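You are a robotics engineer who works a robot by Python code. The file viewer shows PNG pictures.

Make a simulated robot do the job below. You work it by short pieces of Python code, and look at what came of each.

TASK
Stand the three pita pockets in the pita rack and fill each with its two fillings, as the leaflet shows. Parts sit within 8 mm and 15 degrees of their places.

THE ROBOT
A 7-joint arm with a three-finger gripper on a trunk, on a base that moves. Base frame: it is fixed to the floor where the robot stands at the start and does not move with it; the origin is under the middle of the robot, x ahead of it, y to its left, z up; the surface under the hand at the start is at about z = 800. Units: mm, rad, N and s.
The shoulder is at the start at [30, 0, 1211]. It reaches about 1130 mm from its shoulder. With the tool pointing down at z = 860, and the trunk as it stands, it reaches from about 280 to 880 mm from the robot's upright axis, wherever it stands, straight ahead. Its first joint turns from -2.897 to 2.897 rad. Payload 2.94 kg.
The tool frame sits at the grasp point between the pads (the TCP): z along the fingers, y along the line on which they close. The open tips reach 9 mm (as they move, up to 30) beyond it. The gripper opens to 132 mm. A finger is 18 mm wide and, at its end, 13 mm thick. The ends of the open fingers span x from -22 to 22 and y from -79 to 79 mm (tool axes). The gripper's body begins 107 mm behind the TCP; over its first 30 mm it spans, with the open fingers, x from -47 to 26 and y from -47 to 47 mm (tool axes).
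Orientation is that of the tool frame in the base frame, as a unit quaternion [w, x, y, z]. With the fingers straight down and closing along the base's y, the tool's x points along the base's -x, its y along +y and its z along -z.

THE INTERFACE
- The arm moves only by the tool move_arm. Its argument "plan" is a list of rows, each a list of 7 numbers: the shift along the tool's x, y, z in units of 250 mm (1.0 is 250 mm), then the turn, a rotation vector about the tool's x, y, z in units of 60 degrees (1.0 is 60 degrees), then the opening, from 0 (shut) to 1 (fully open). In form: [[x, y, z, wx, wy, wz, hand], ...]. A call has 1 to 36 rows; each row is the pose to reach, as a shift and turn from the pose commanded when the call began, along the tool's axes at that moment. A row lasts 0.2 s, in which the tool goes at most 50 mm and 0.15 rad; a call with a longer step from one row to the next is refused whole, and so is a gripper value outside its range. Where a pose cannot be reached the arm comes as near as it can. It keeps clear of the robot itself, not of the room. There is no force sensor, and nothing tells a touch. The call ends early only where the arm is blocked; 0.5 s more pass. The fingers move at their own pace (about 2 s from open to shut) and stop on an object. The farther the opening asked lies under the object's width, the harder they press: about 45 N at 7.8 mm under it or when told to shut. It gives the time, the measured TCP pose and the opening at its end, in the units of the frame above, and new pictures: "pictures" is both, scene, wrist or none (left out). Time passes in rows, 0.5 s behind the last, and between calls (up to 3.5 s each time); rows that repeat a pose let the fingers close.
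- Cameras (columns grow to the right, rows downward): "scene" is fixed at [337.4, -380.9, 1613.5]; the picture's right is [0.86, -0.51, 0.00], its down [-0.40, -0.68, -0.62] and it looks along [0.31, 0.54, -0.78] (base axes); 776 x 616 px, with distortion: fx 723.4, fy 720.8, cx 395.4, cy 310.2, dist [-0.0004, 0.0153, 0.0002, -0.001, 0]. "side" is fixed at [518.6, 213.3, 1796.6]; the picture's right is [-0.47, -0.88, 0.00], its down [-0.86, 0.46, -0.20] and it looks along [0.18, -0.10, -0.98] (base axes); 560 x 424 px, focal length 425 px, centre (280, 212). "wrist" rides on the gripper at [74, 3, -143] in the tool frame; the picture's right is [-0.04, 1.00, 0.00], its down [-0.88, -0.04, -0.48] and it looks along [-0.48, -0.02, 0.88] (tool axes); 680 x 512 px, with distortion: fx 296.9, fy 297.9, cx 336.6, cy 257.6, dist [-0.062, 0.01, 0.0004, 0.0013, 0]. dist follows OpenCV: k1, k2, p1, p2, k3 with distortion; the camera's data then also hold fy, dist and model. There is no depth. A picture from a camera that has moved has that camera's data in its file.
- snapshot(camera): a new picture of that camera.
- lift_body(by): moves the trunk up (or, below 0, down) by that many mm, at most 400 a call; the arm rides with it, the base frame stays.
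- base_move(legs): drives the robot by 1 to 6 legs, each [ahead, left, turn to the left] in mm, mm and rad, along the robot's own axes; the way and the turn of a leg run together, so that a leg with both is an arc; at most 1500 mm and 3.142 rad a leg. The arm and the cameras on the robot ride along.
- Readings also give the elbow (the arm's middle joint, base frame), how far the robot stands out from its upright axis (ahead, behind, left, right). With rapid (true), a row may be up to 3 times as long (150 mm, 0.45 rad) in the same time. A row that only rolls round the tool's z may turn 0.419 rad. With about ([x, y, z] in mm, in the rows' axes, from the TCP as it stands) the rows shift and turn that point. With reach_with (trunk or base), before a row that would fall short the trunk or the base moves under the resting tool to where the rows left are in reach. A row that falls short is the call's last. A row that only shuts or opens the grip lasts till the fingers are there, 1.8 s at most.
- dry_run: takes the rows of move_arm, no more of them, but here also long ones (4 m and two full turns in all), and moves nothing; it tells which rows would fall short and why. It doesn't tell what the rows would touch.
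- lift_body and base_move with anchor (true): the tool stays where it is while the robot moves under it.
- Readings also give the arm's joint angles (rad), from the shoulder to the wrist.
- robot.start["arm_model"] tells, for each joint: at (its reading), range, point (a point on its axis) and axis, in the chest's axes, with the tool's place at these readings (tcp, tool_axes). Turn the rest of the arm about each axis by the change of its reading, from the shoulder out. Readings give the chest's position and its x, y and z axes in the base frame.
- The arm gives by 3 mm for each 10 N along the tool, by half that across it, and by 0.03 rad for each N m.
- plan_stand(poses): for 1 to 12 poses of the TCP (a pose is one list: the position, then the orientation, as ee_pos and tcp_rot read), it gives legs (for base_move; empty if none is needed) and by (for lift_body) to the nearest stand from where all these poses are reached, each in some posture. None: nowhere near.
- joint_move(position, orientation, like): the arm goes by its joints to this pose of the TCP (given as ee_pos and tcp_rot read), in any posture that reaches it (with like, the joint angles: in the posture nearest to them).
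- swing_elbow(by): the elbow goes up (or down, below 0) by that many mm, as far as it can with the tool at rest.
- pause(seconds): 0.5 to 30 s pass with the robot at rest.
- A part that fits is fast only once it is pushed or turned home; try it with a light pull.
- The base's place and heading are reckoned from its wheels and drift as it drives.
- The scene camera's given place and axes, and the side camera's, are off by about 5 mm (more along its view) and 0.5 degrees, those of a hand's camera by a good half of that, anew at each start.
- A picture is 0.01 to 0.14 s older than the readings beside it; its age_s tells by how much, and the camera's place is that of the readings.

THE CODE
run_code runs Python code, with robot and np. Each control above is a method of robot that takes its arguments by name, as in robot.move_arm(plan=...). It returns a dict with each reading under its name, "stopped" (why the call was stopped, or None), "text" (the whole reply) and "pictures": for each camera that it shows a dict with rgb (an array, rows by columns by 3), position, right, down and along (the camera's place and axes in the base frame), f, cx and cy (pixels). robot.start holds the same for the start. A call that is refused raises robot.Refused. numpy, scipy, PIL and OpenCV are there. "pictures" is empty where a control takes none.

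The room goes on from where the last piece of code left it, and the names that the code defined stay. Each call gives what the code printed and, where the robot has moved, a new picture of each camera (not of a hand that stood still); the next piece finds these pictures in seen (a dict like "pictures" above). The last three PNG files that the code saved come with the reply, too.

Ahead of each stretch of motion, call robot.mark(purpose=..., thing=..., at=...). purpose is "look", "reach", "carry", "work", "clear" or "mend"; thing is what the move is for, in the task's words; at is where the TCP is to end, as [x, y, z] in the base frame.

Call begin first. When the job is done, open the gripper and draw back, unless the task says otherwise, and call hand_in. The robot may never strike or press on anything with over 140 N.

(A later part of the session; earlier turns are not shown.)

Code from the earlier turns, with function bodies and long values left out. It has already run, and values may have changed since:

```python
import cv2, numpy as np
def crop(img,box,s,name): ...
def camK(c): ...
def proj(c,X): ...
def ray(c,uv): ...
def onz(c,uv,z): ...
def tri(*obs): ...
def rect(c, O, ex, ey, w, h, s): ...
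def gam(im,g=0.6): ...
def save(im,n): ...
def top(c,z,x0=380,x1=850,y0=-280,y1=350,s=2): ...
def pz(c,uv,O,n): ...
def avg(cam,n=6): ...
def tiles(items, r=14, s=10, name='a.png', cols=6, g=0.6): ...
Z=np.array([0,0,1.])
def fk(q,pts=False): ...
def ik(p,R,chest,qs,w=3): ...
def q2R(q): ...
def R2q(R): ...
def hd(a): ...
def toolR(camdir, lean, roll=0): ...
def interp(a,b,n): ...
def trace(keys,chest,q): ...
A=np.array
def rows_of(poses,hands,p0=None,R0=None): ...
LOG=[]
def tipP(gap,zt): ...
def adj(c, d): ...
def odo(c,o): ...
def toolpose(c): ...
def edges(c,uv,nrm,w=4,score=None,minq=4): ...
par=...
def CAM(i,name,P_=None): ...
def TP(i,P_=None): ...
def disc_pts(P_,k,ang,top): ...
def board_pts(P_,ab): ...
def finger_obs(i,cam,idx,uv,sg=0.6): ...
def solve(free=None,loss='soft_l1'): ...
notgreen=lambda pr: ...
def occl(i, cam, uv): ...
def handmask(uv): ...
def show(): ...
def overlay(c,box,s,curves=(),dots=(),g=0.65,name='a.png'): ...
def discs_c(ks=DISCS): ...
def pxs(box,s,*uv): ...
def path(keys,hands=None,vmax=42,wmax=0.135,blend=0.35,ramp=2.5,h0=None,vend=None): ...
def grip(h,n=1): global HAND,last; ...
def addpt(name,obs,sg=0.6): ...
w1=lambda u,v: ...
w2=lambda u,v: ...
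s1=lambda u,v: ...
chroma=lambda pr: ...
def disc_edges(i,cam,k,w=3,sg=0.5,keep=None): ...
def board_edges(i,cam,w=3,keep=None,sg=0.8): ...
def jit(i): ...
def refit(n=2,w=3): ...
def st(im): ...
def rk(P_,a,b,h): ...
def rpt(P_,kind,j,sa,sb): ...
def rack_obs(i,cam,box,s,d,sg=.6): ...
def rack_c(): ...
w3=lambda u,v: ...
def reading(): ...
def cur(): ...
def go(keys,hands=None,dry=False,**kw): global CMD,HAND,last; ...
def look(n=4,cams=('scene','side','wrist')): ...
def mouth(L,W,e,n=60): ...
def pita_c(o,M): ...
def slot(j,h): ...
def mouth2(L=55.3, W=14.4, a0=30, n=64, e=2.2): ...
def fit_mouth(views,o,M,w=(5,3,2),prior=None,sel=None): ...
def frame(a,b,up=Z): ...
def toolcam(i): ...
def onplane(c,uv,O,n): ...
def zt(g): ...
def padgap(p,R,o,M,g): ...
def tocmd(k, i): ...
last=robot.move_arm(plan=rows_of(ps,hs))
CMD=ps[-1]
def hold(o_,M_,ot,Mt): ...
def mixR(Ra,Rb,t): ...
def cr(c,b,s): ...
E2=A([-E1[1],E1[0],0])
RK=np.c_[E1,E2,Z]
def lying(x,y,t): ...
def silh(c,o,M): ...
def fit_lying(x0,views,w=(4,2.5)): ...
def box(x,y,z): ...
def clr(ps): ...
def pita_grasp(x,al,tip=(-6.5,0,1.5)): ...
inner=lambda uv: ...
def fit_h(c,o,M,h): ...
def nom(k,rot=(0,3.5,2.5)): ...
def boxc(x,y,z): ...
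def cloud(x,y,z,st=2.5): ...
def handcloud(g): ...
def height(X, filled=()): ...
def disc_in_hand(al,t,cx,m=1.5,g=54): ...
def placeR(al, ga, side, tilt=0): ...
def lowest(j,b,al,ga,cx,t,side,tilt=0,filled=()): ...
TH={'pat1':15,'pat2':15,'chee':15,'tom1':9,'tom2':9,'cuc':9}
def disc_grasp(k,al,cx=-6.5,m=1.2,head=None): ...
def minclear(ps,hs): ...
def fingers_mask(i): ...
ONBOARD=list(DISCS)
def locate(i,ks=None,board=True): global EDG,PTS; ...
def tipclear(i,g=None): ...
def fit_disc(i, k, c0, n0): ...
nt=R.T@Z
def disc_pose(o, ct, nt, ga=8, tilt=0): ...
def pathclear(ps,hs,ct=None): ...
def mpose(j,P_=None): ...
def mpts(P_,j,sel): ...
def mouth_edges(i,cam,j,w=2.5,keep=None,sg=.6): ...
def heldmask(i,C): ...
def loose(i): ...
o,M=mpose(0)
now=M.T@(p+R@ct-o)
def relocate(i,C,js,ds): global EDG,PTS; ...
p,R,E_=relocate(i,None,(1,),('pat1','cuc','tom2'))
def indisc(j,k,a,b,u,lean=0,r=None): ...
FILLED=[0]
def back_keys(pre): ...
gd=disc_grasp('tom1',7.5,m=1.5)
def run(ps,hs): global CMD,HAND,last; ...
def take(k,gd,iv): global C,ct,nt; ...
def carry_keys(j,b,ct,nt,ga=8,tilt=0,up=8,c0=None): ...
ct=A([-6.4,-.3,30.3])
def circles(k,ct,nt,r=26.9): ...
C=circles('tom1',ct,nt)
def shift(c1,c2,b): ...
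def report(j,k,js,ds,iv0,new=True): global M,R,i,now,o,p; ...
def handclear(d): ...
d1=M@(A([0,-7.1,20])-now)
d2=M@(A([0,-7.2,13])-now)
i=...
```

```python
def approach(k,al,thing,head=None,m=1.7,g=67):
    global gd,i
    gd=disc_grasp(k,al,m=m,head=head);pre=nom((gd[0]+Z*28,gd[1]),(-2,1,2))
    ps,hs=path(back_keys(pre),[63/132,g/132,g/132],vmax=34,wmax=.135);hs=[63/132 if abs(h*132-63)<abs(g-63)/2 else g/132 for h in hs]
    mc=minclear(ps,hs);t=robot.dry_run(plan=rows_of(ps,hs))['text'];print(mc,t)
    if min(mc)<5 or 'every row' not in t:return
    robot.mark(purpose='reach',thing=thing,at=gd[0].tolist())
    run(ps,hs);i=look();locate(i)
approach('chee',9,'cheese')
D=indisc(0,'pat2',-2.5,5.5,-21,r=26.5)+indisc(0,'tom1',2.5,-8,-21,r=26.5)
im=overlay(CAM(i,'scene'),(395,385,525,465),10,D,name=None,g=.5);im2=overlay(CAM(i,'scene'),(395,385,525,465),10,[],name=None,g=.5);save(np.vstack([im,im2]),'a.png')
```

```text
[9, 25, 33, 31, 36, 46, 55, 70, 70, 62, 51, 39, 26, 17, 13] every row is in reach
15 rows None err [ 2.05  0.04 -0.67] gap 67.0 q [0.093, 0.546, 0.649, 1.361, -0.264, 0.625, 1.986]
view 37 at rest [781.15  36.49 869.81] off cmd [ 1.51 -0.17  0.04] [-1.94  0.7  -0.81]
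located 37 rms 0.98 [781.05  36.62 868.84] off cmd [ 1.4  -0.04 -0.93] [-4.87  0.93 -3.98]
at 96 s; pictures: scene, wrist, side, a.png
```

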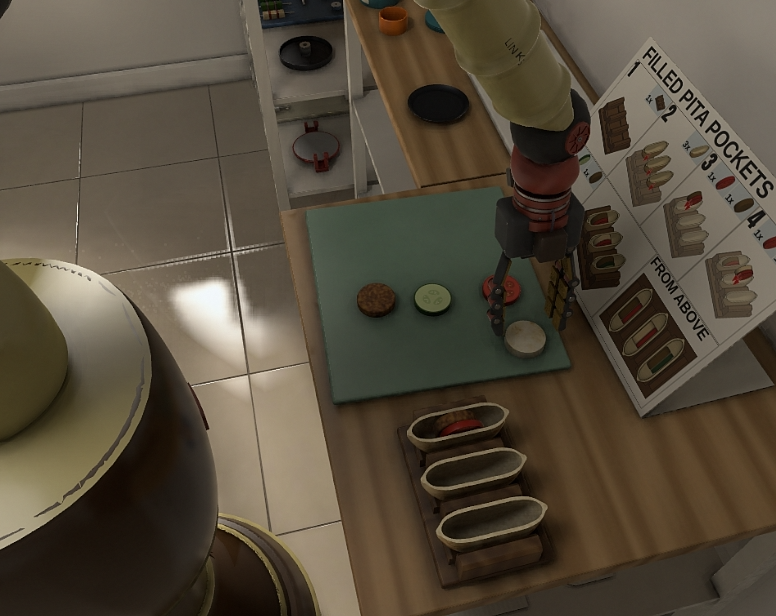

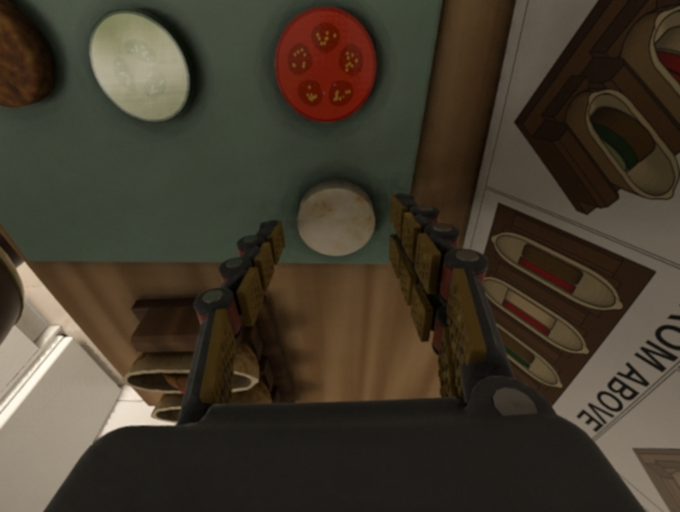

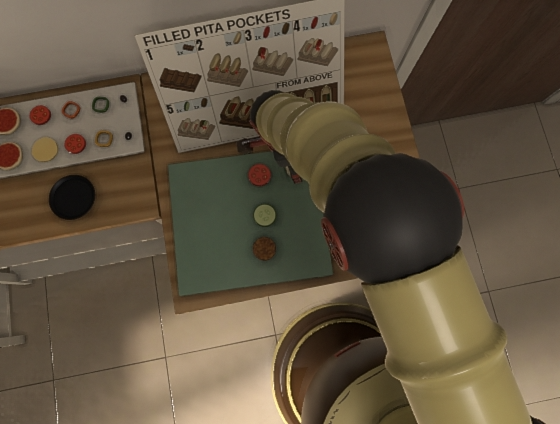

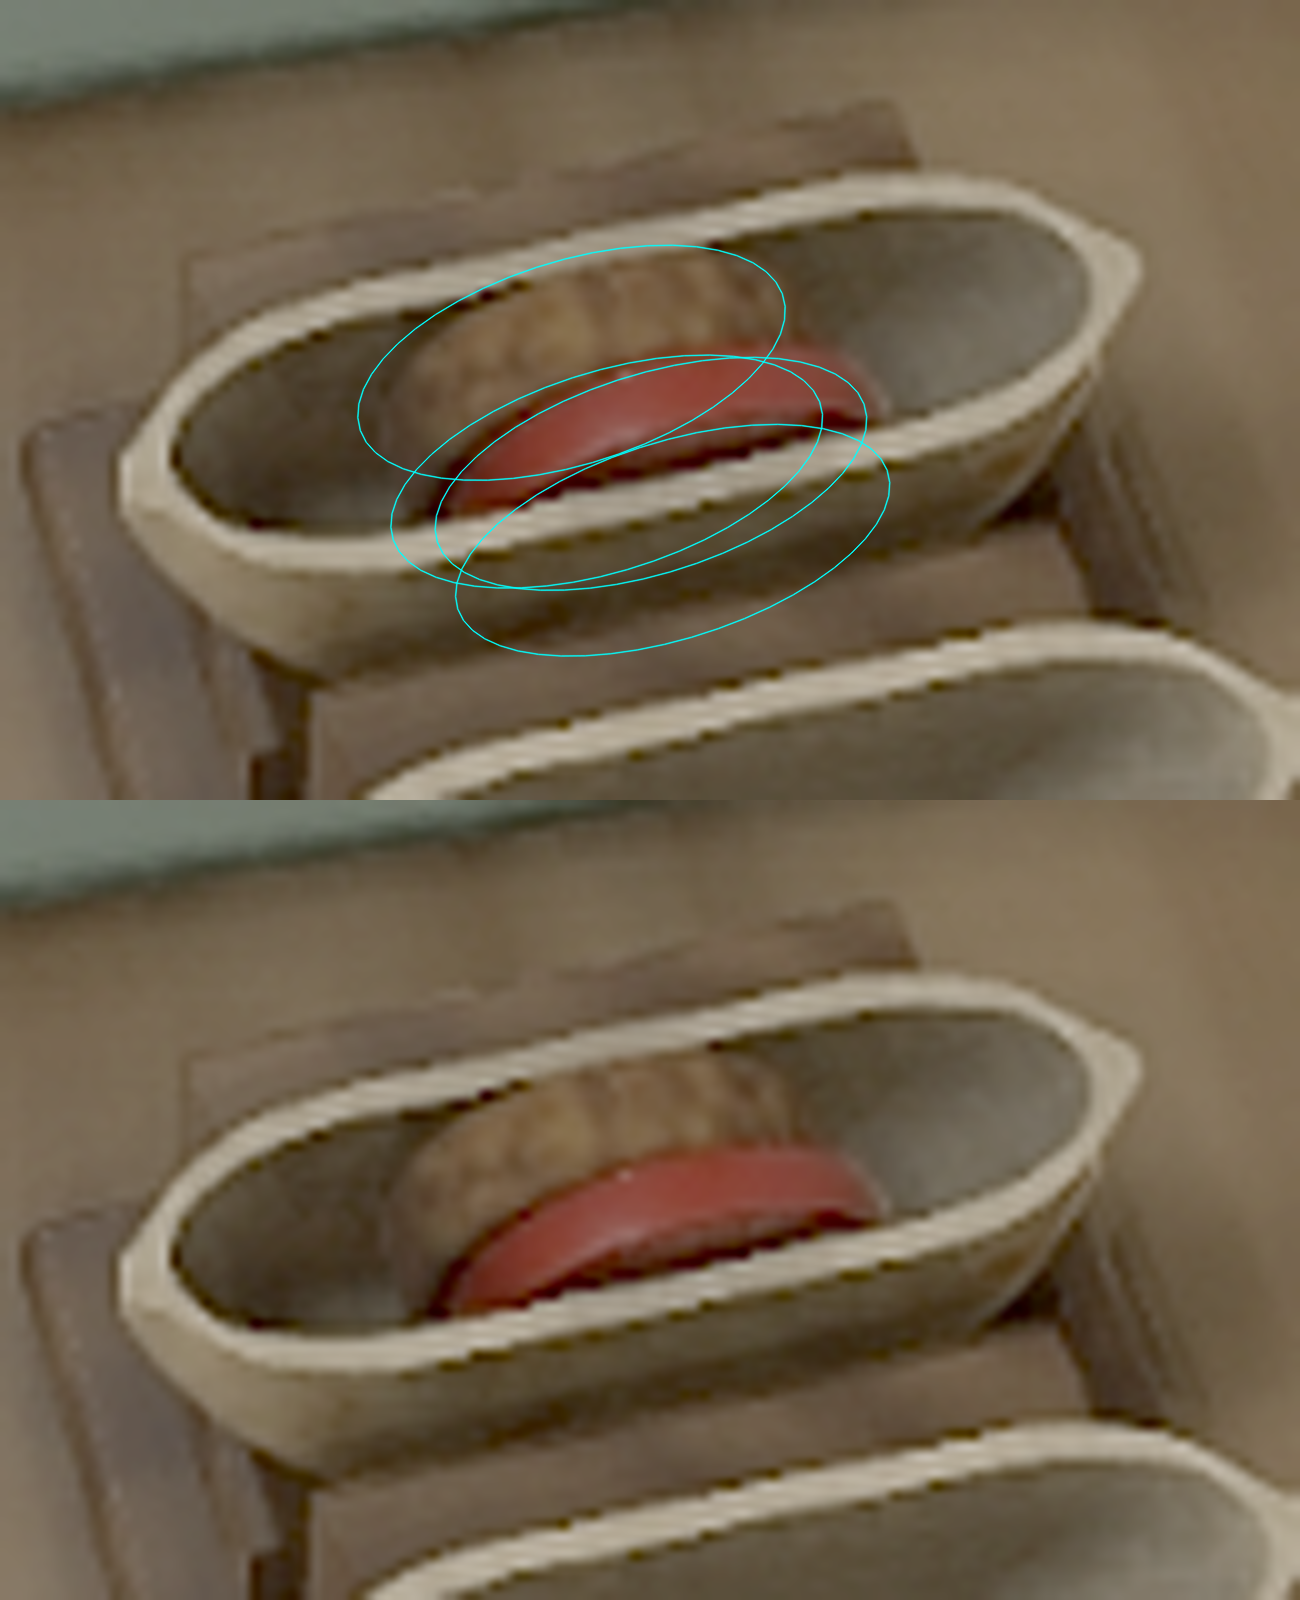

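```python
take('chee',(gd[0]-Z*.5,gd[1]),37)
```

```text
6 rows; stopped None pos [780.5  34.9 844.6] err [ 1.06 -1.99  2.5 ] rot err mrad [-6.15  3.34  2.21] gap 67.0 q [0.091, 0.59, 0.661, 1.339, -0.276, 0.597, 1.993] chest [164.9, 130.3, 1224.2]
view 38 at rest [779.76  37.63 843.16] off cmd [0.32 0.73 1.06] [-5.4   4.1   2.78]
located 38 rms 1.11 [780.16  37.52 843.91] off cmd [0.72 0.62 1.81] [-10.17   4.65   3.62]
tip clear at grip 3.973918907192683 slice in tool [-6.46  0.82 28.97]
NOT gripped
at 98 s; pictures: scene, wrist, side
```

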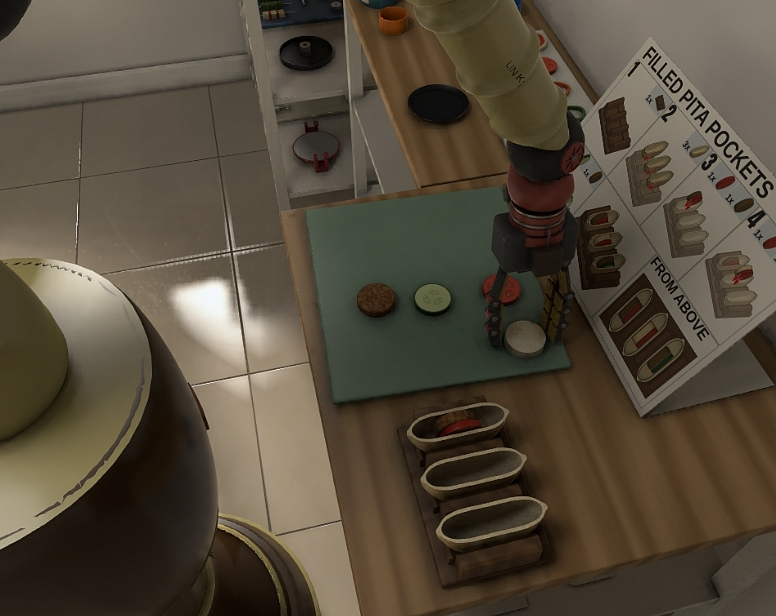

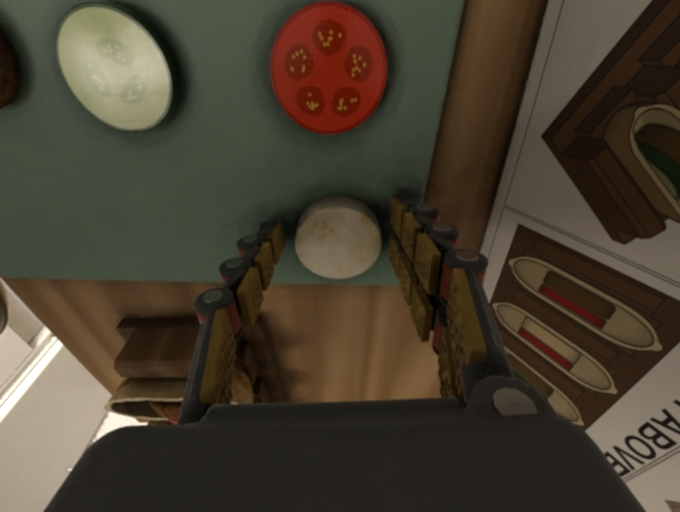

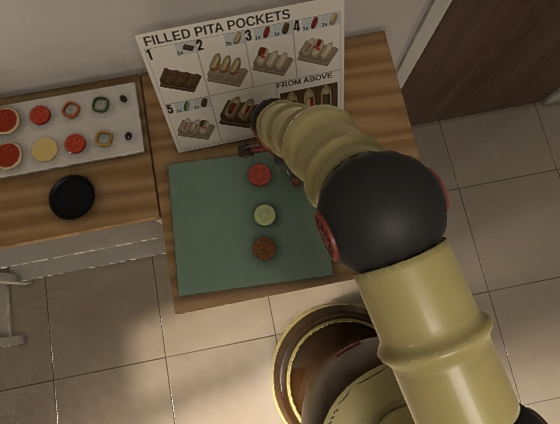

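```python
k=(CMD[0]-Z*1.8,CMD[1]);run([k,k,k],[40/132]*3)
def after_grip(k):
    global ct,nt,C,i,IG
    i=look();IG=i;others=[x for x in ONBOARD if x!=k and x!='pat1'] or [x for x in ONBOARD if x!=k]
    p,R=locate(i,others) if others else TP(i)
    nt=R.T@Z;c0=R.T@(A([*par[k][:2],par['zb'][0]+TH[k]/2])-p);c0[1]=0;ct,C,e=fit_disc(i,k,c0,nt);print(c0,ct,nt)
    overlay(toolcam(i),(220,130,460,330),5,C,[e],name='a.png');ONBOARD.remove(k)
after_grip('chee')
```

```text
3 rows None err [ 1.56 -1.99  2.  ] gap 53.7 q [0.094, 0.59, 0.663, 1.337, -0.272, 0.588, 1.99]
view 39 at rest [780.77  36.07 842.28] off cmd [ 1.33 -0.82  1.98] [-2.03 -5.4  -0.84]
located 39 rms 1.40 [780.88  36.51 841.95] off cmd [ 1.44 -0.38  1.64] [-0.34 -1.44 -1.95]
[-6.32  0.   26.84] [-6.23 -0.02 27.91] [-0.15  0.   -0.99]
at 98 s; pictures: scene, wrist, side, a.png
```

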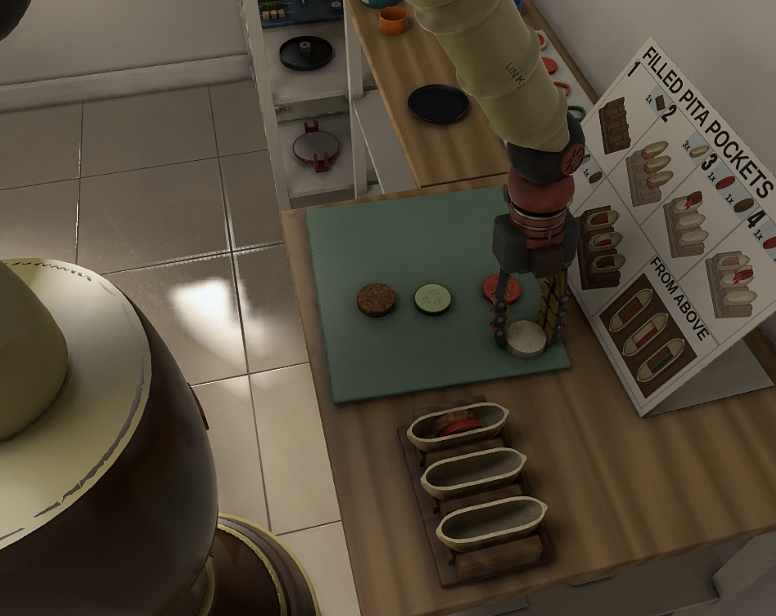

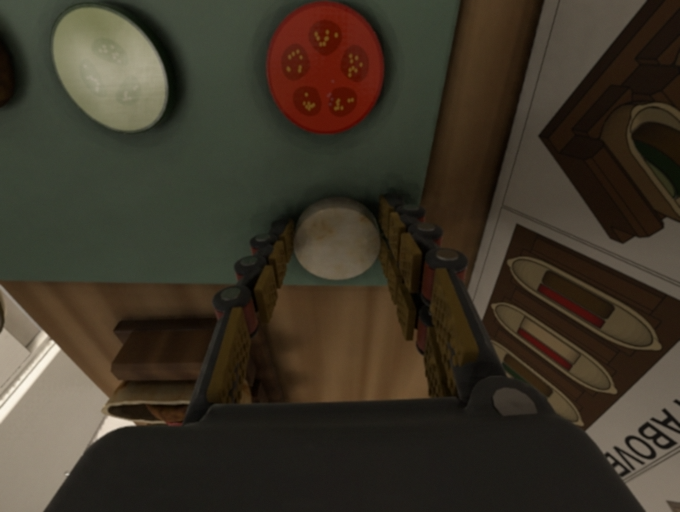

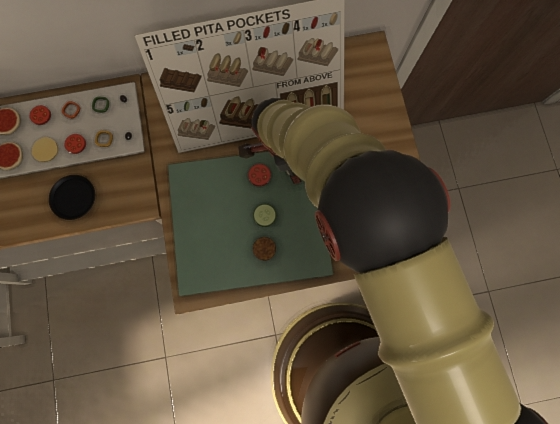

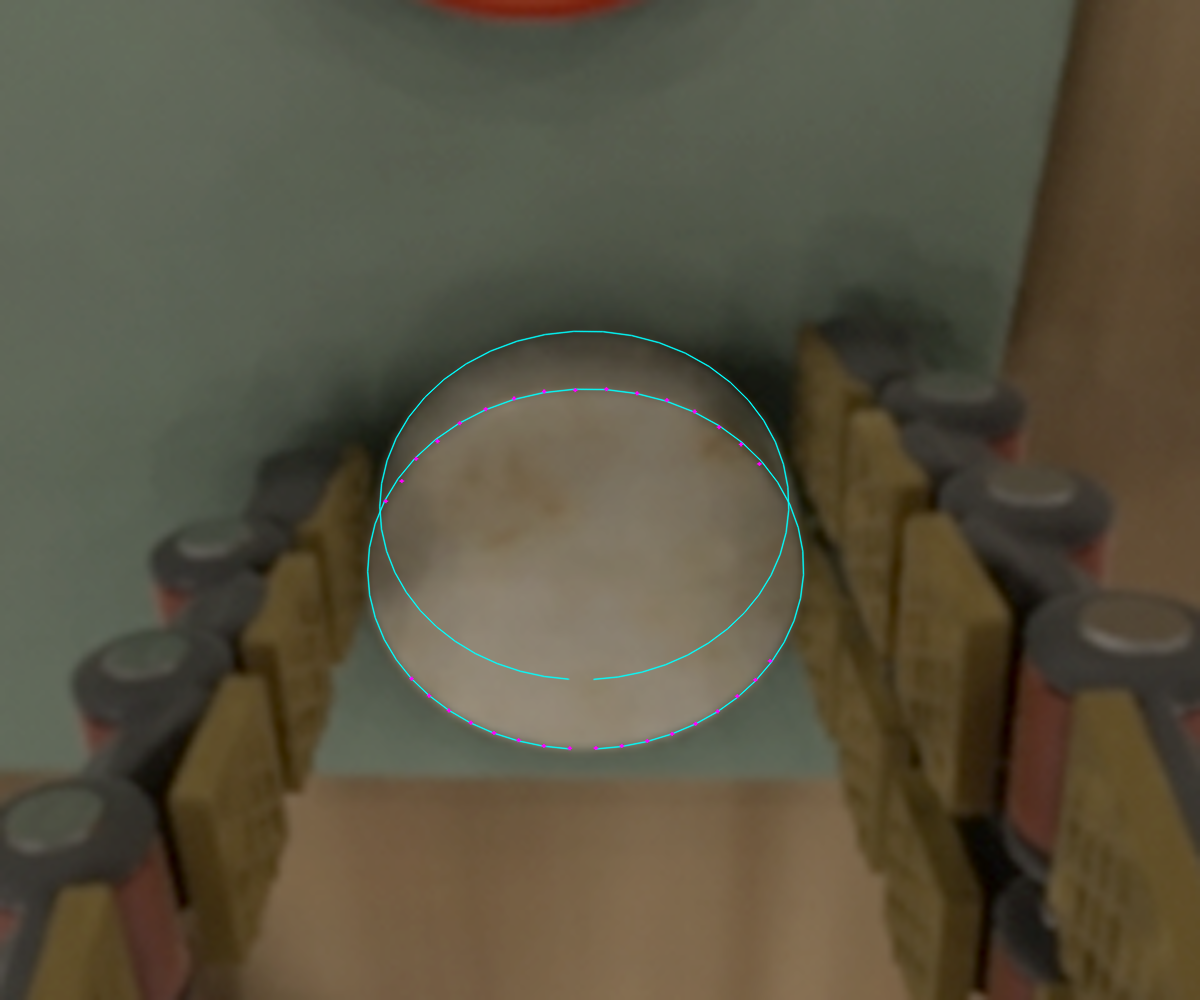

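```python
ct=A([-6.3,0,27.6]);C=circles('chee',ct,nt)
def carry(j,b,thing,up=7):
    K=carry_keys(j,b,ct,nt,8,0,up);K[-1]=(K[-1][0]+E2*1.0,K[-1][1]);ps,hs=path(K,vmax=32,wmax=.13);pc=pathclear(ps,None);t=robot.dry_run(plan=rows_of(ps,hs))['text'];print(pc,t,clr(ps))
    if min(min(x) for x in pc[3:-2])<8 or 'every row' not in t:return False
    robot.mark(purpose='carry',thing=thing,at=(K[-1][0]-Z*(up+14)).tolist());run(ps,hs);return True
if carry(1,3,'cheese'):report(1,'chee',(1,2),('pat1','cuc','tom2'),IG)
```

```text
[(-10, -13), (6, 1), (28, 19), (40, 28), (46, 33), (52, 42), (62, 56), (48, 62), (47, 27), (35, 23), (38, 26), (40, 27), (52, 35), (40, 25), (36, 19), (29, 12), (24, 7)] every row is in reach (np.float64(120.5053579833809), np.float64(74.56168526757062))
17 rows None err [ 1.47 -1.69  0.76] gap 53.3 q [1.019, 0.901, 0.714, 1.112, 0.866, 1.693, 0.171]
view 40 at rest [ 587.61 -132.98  908.6 ] off cmd [ 0.78 -1.17  0.37] [ 4.16  4.32 -2.58]
rms 0.63 off cmd [ 1.63 -1.3  -1.12]
shift in grip (array([-1.35, -4.35]), 0.22) slice in pocket frame [-0.99  4.56 32.7 ] normal [-0.01 -1.    0.02]
at 103 s; pictures: scene, wrist, side, a.png, b.png
```

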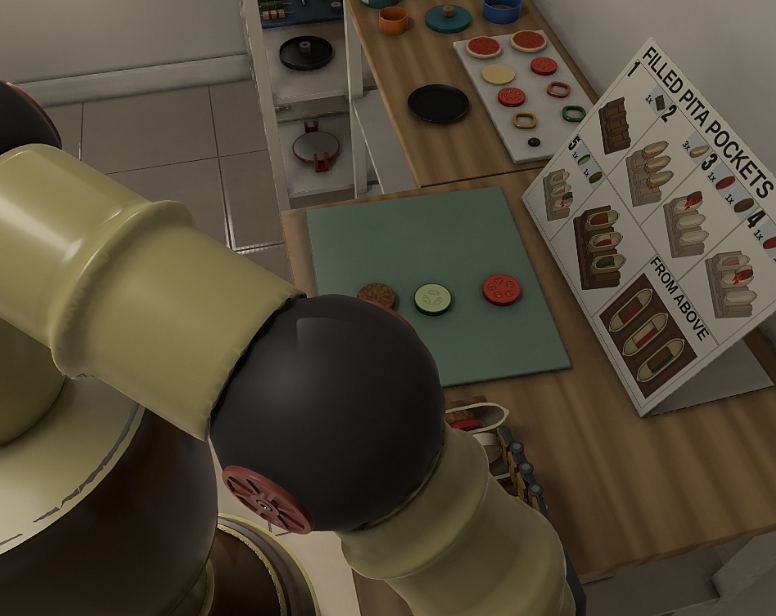

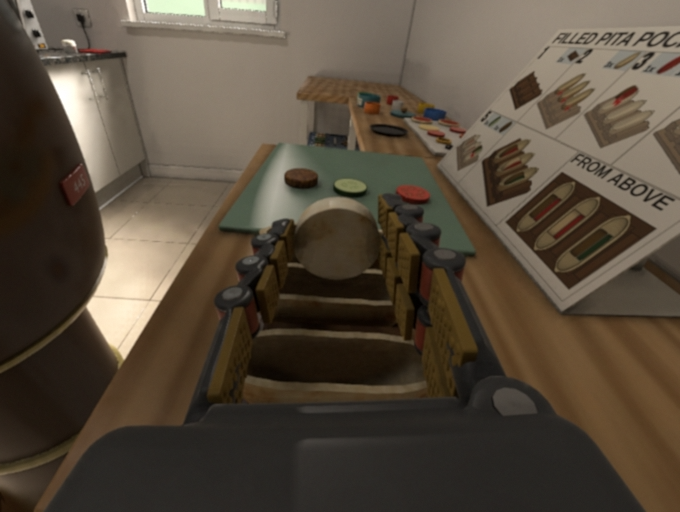

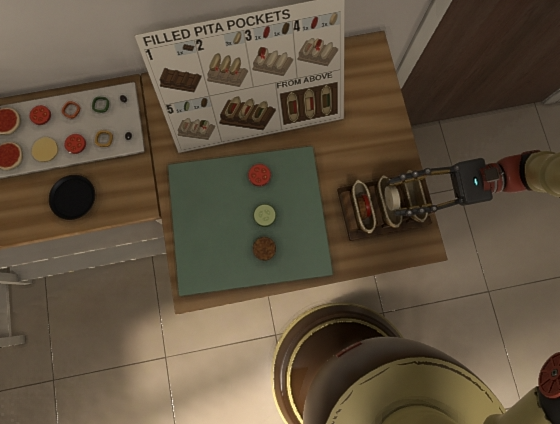

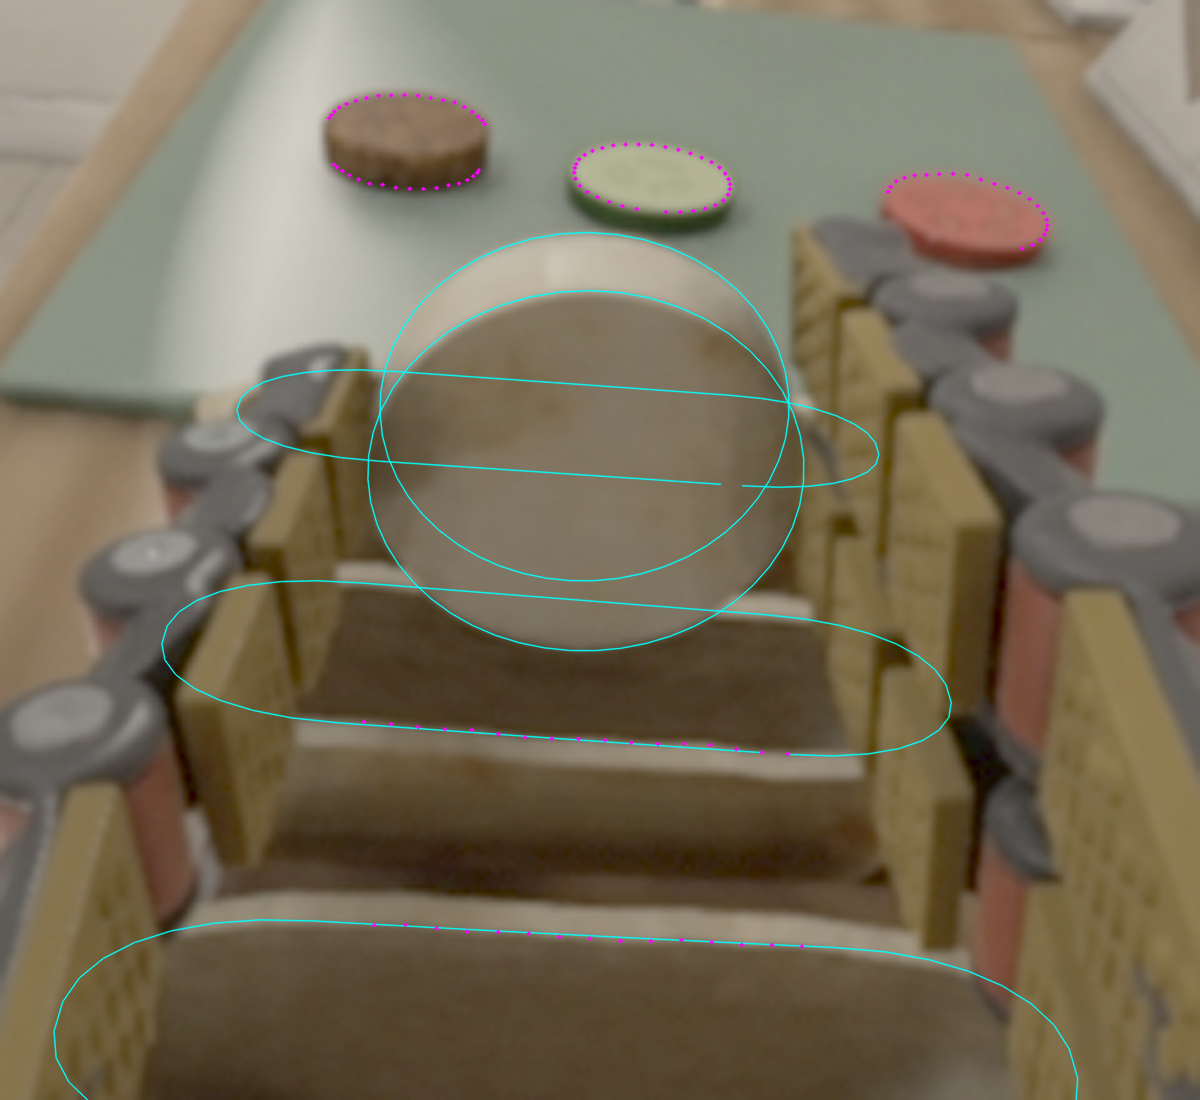

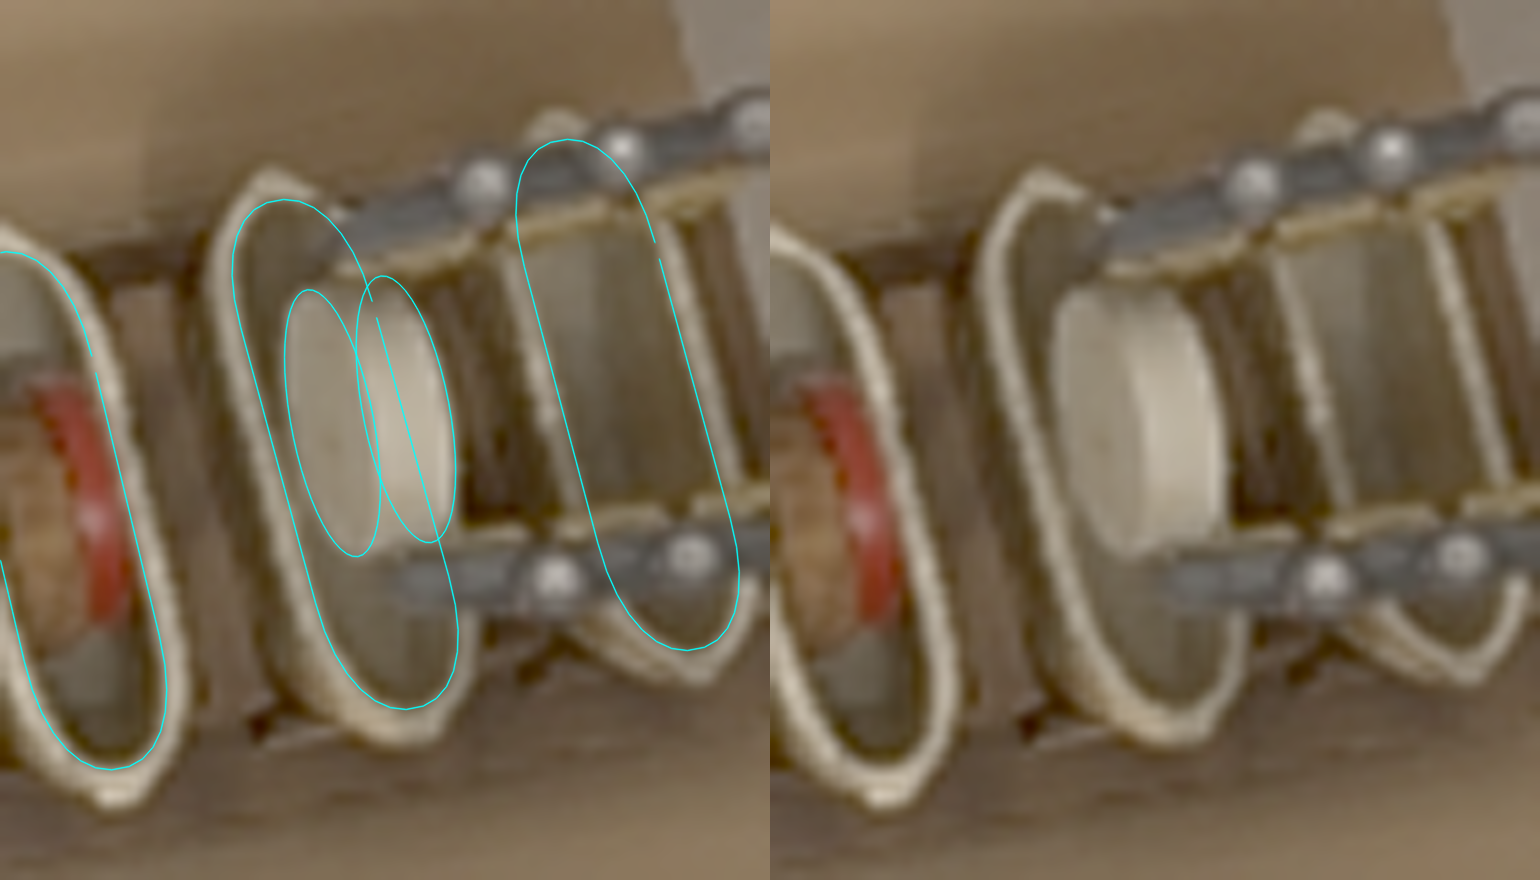

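```python
def lower(j,k,b1,b2,js,ds,thing,tol=1.8,ins=13):
    global i,now
    nw=RK.T@(p+R@ct-o);d1=RK@(A([0,b1,24])-nw);d2=RK@(A([0,b2,ins])-nw);hc=handclear(d2);print('now',nw,'hand clear',hc)
    if hc<1.2:d2=d2+Z*(1.2-hc)
    go([(CMD[0]+d1,CMD[1]),(CMD[0]+d2,CMD[1])],vmax=6,ramp=1.8)
    report(j,k,js,ds,IG);nw=RK.T@(p+R@ct-o);print('in rack axes',nw)
    if abs(nw[1]-b2)<tol and nw[2]<16 and last['finger_gap']>50:
        robot.mark(purpose='clear',thing=thing,at=(CMD[0]+Z*35).tolist())
        grip(63/132);i=look()
        u0=int(proj(CAM(i,'side'),o)[0]);im=overlay(CAM(i,'wrist'),(230,190,450,320),5,[],name=None,g=.45);im2=overlay(CAM(i,'side'),(u0-30,168,u0+30,233),10,[],name=None,g=.5);save(np.hstack([im,im2]),'c.png')
    else:print('NOT released')
lower(1,'chee',4.2,6.1,(2,),('pat1','cuc','tom2'),'cheese')
```

```text
now [-0.07  3.73 32.82] hand clear 1.7
6 rows; stopped None pos [ 589.8 -130.8  889.9] err [ 2.24 -1.24  1.49] rot err mrad [ 4.42  4.94 -1.56] gap 53.3 q [1.016, 0.944, 0.712, 1.084, 0.869, 1.682, 0.162] chest [162.0, 125.2, 1224.1]
view 41 at rest [ 588.96 -130.9   888.62] off cmd [ 1.39 -1.34  0.21] [ 2.83  4.71 -2.46]
rms 0.56 off cmd [ 2.07 -1.36  0.1 ]
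shift in grip (array([-1.55, -4.35]), 0.23) slice in pocket frame [ 0.02  6.39 14.04] normal [-0.01 -1.    0.02]
in rack axes [ 0.42  6.04 14.2 ]
gap 62.9 None [ 587.56 -129.56  888.41]
view 42 at rest [ 588.22 -130.73  889.03] off cmd [ 0.65 -1.17  0.62] [-1.12 -1.35 -1.6 ]
at 105 s; pictures: scene, wrist, side, a.png, b.png, c.png
```

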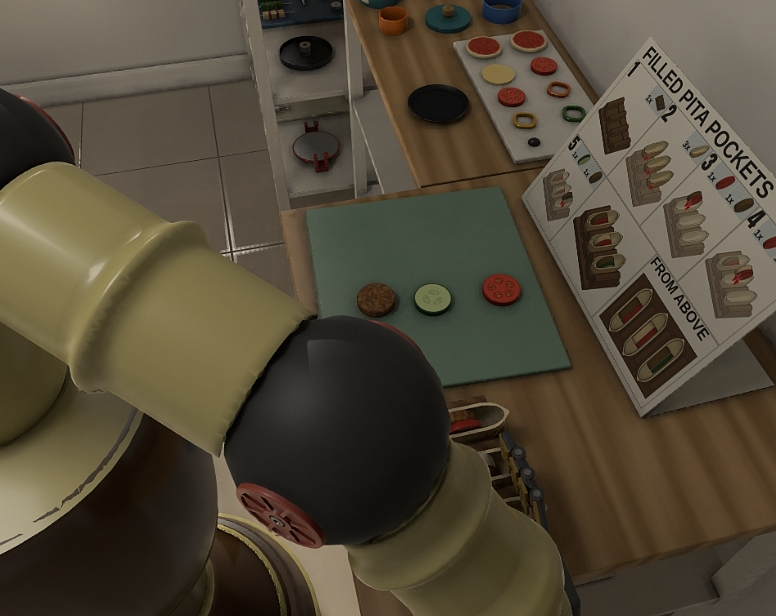

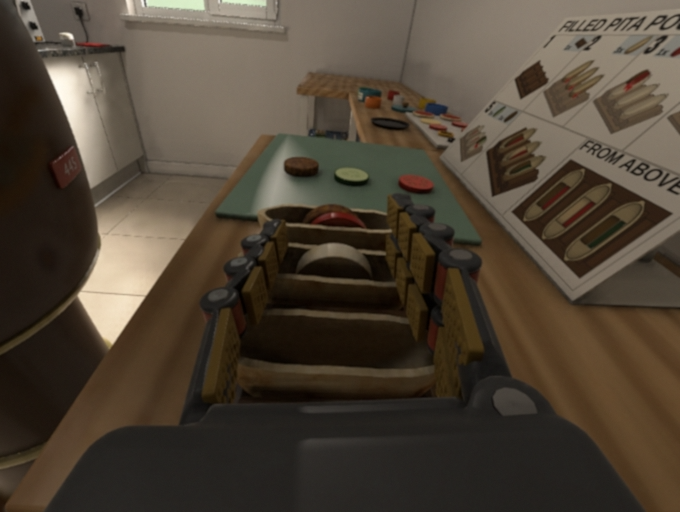

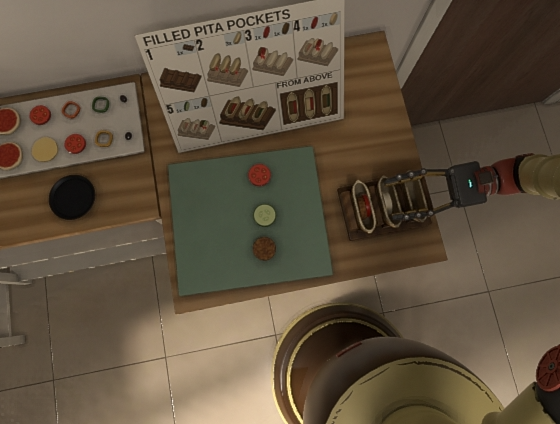

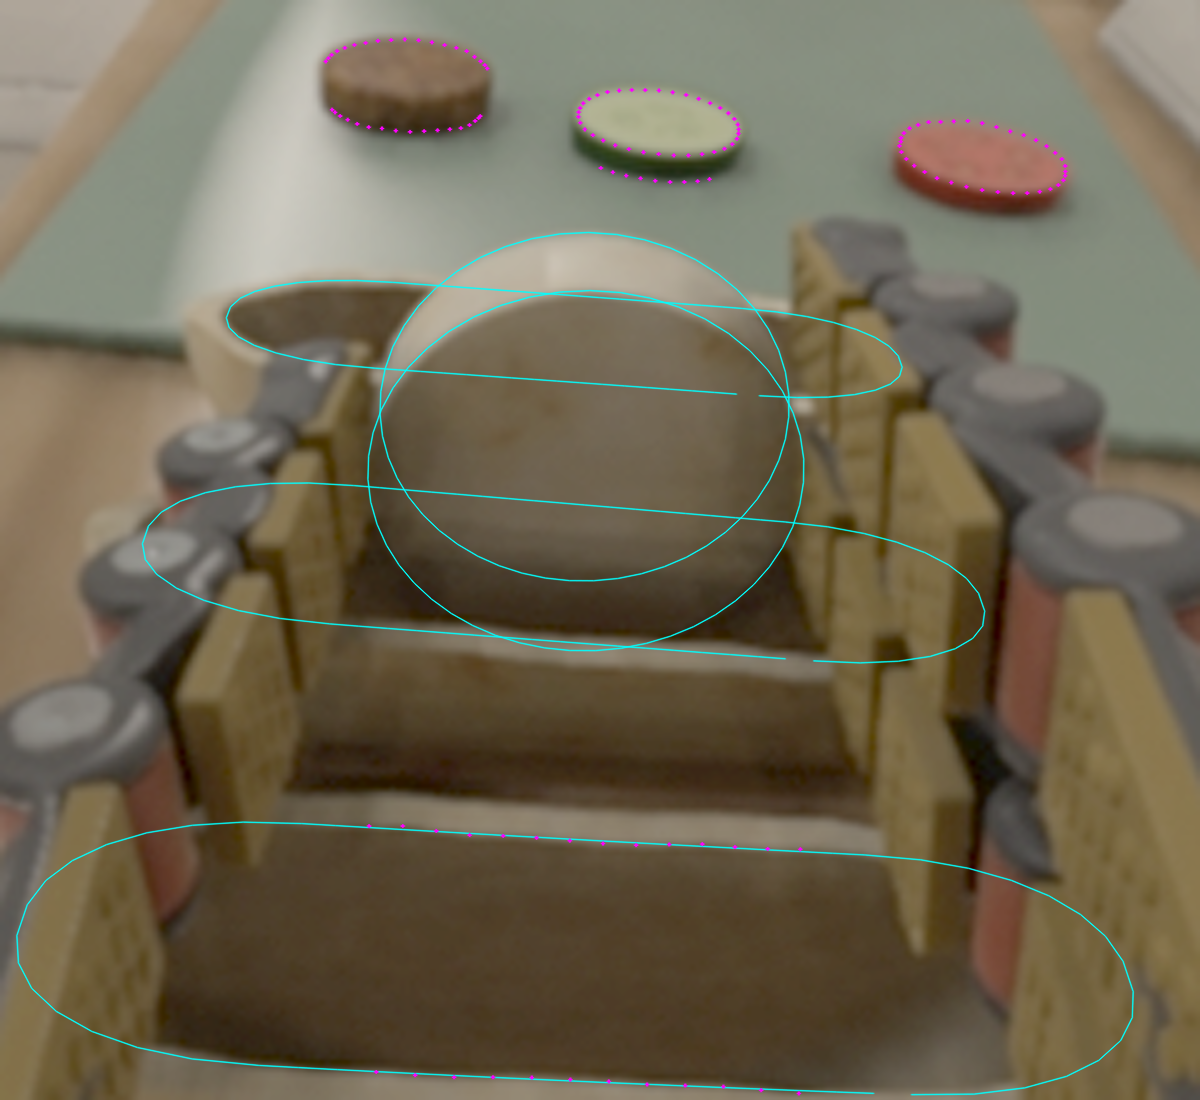

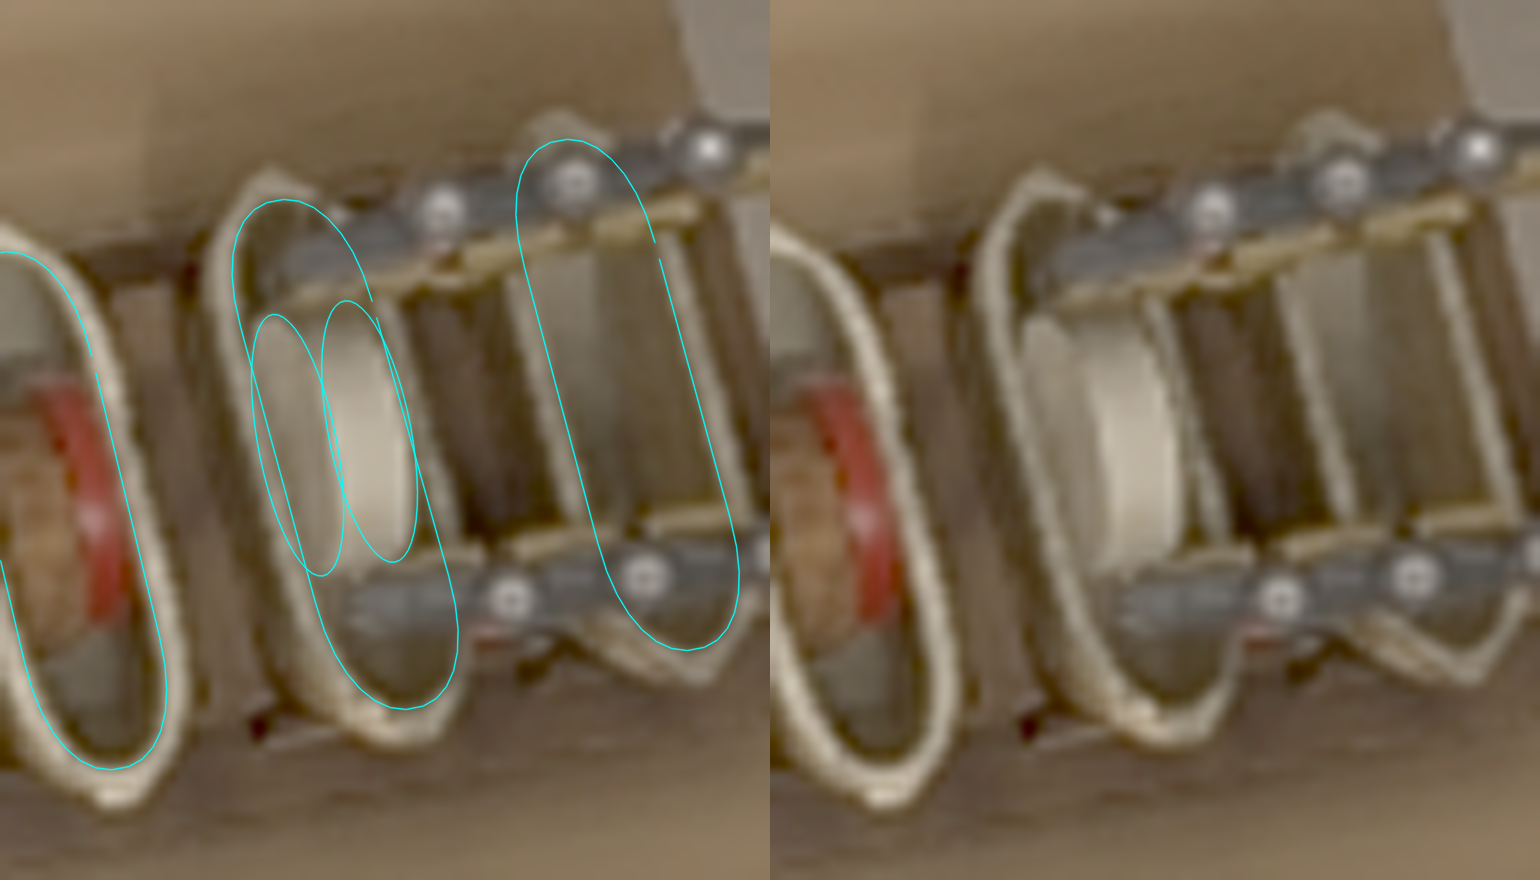

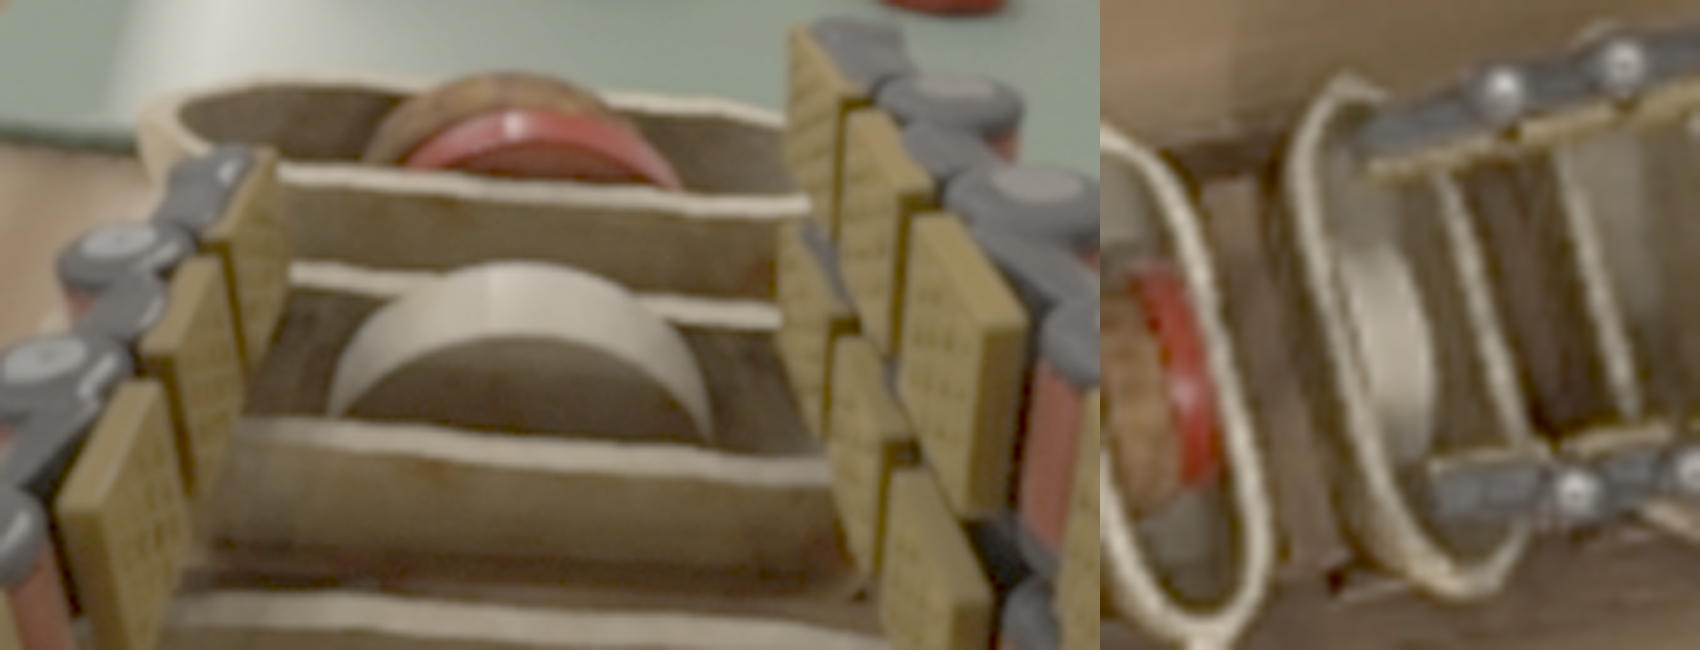

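```python
import inspect
FILLED[:]=[0,1]
approach('tom2',5,'tomato slice',m=1.5,g=67)
print(gd)
sc=CAM(i,'scene')
overlay(sc,(395,385,565,600),4,[],name='b.png',g=.7)
```

```text
[9, 24, 37, 30, 30, 49, 71, 72, 67, 59, 48, 37, 25, 16, 13] every row is in reach
15 rows None err [ 0.94 -0.25 -0.89] gap 66.8 q [-0.019, 0.611, 0.552, 1.372, -0.131, 0.634, 1.983]
view 43 at rest [806.18 123.89 867.83] off cmd [ 1.72  0.04 -0.46] [4.39 1.5  0.4 ]
located 43 rms 0.51 [805.7  123.25 867.8 ] off cmd [ 1.24 -0.61 -0.49] [ 3.66  1.91 -0.04]
(array([805.66, 124.05, 840.49]), array([[ 0.28,  0.96, -0.02],
       [ 0.96, -0.28, -0.08],
       [-0.09,  0.  , -1.  ]]))
at 109 s; pictures: scene, wrist, side, b.png
```

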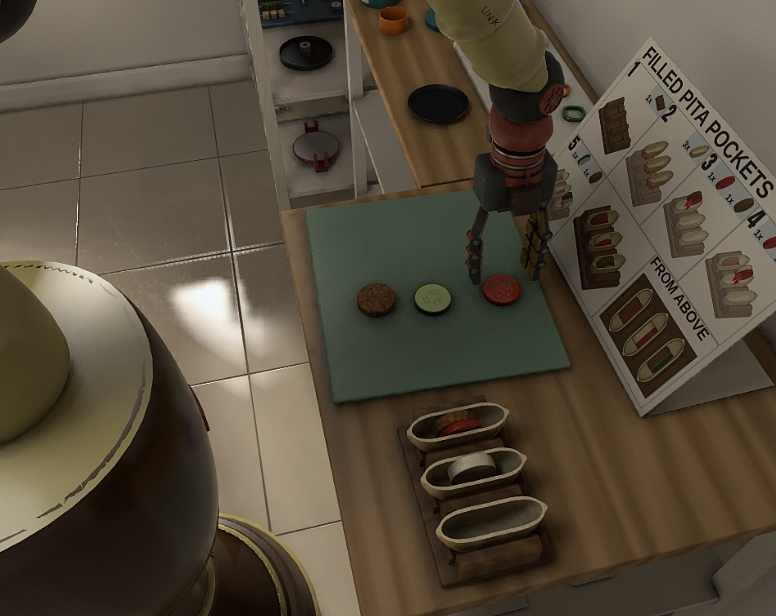

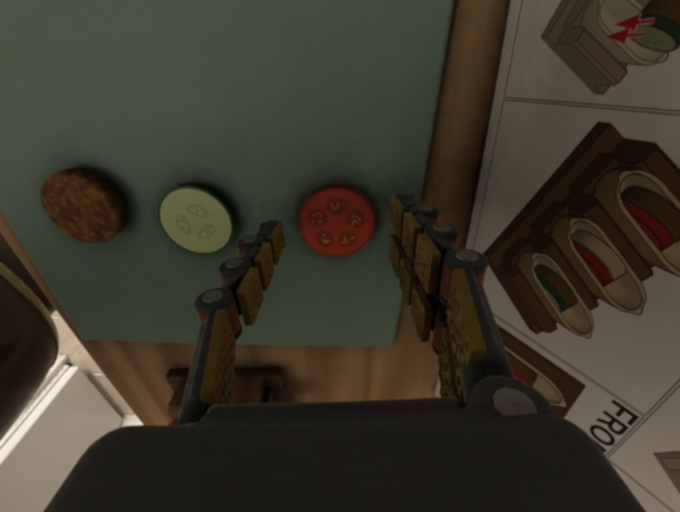

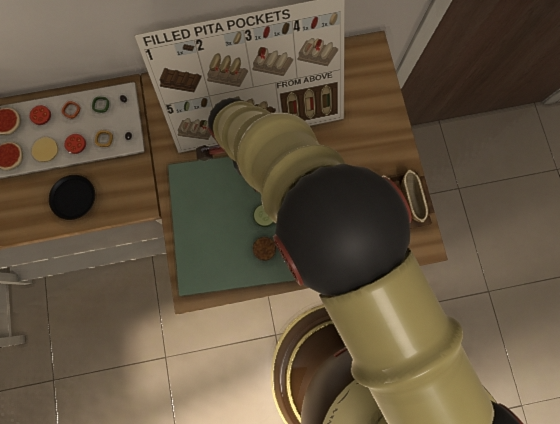

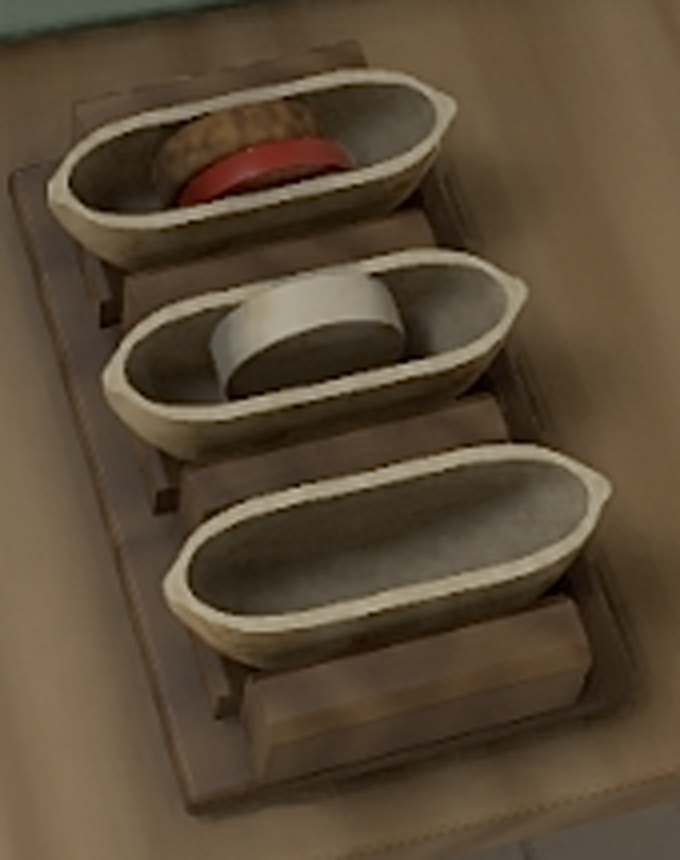

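```python
sc=CAM(43,'scene')
ims=[]
for b in (4.5,6.1):
    ims.append(overlay(sc,(435,440,510,500),10,indisc(1,'chee',0,b,-21,r=26.9)+[mpts(par,1,np.arange(64))],name=None,g=.7))
save(np.hstack(ims),'b.png')
```

```text
at 109 s; pictures: b.png
```

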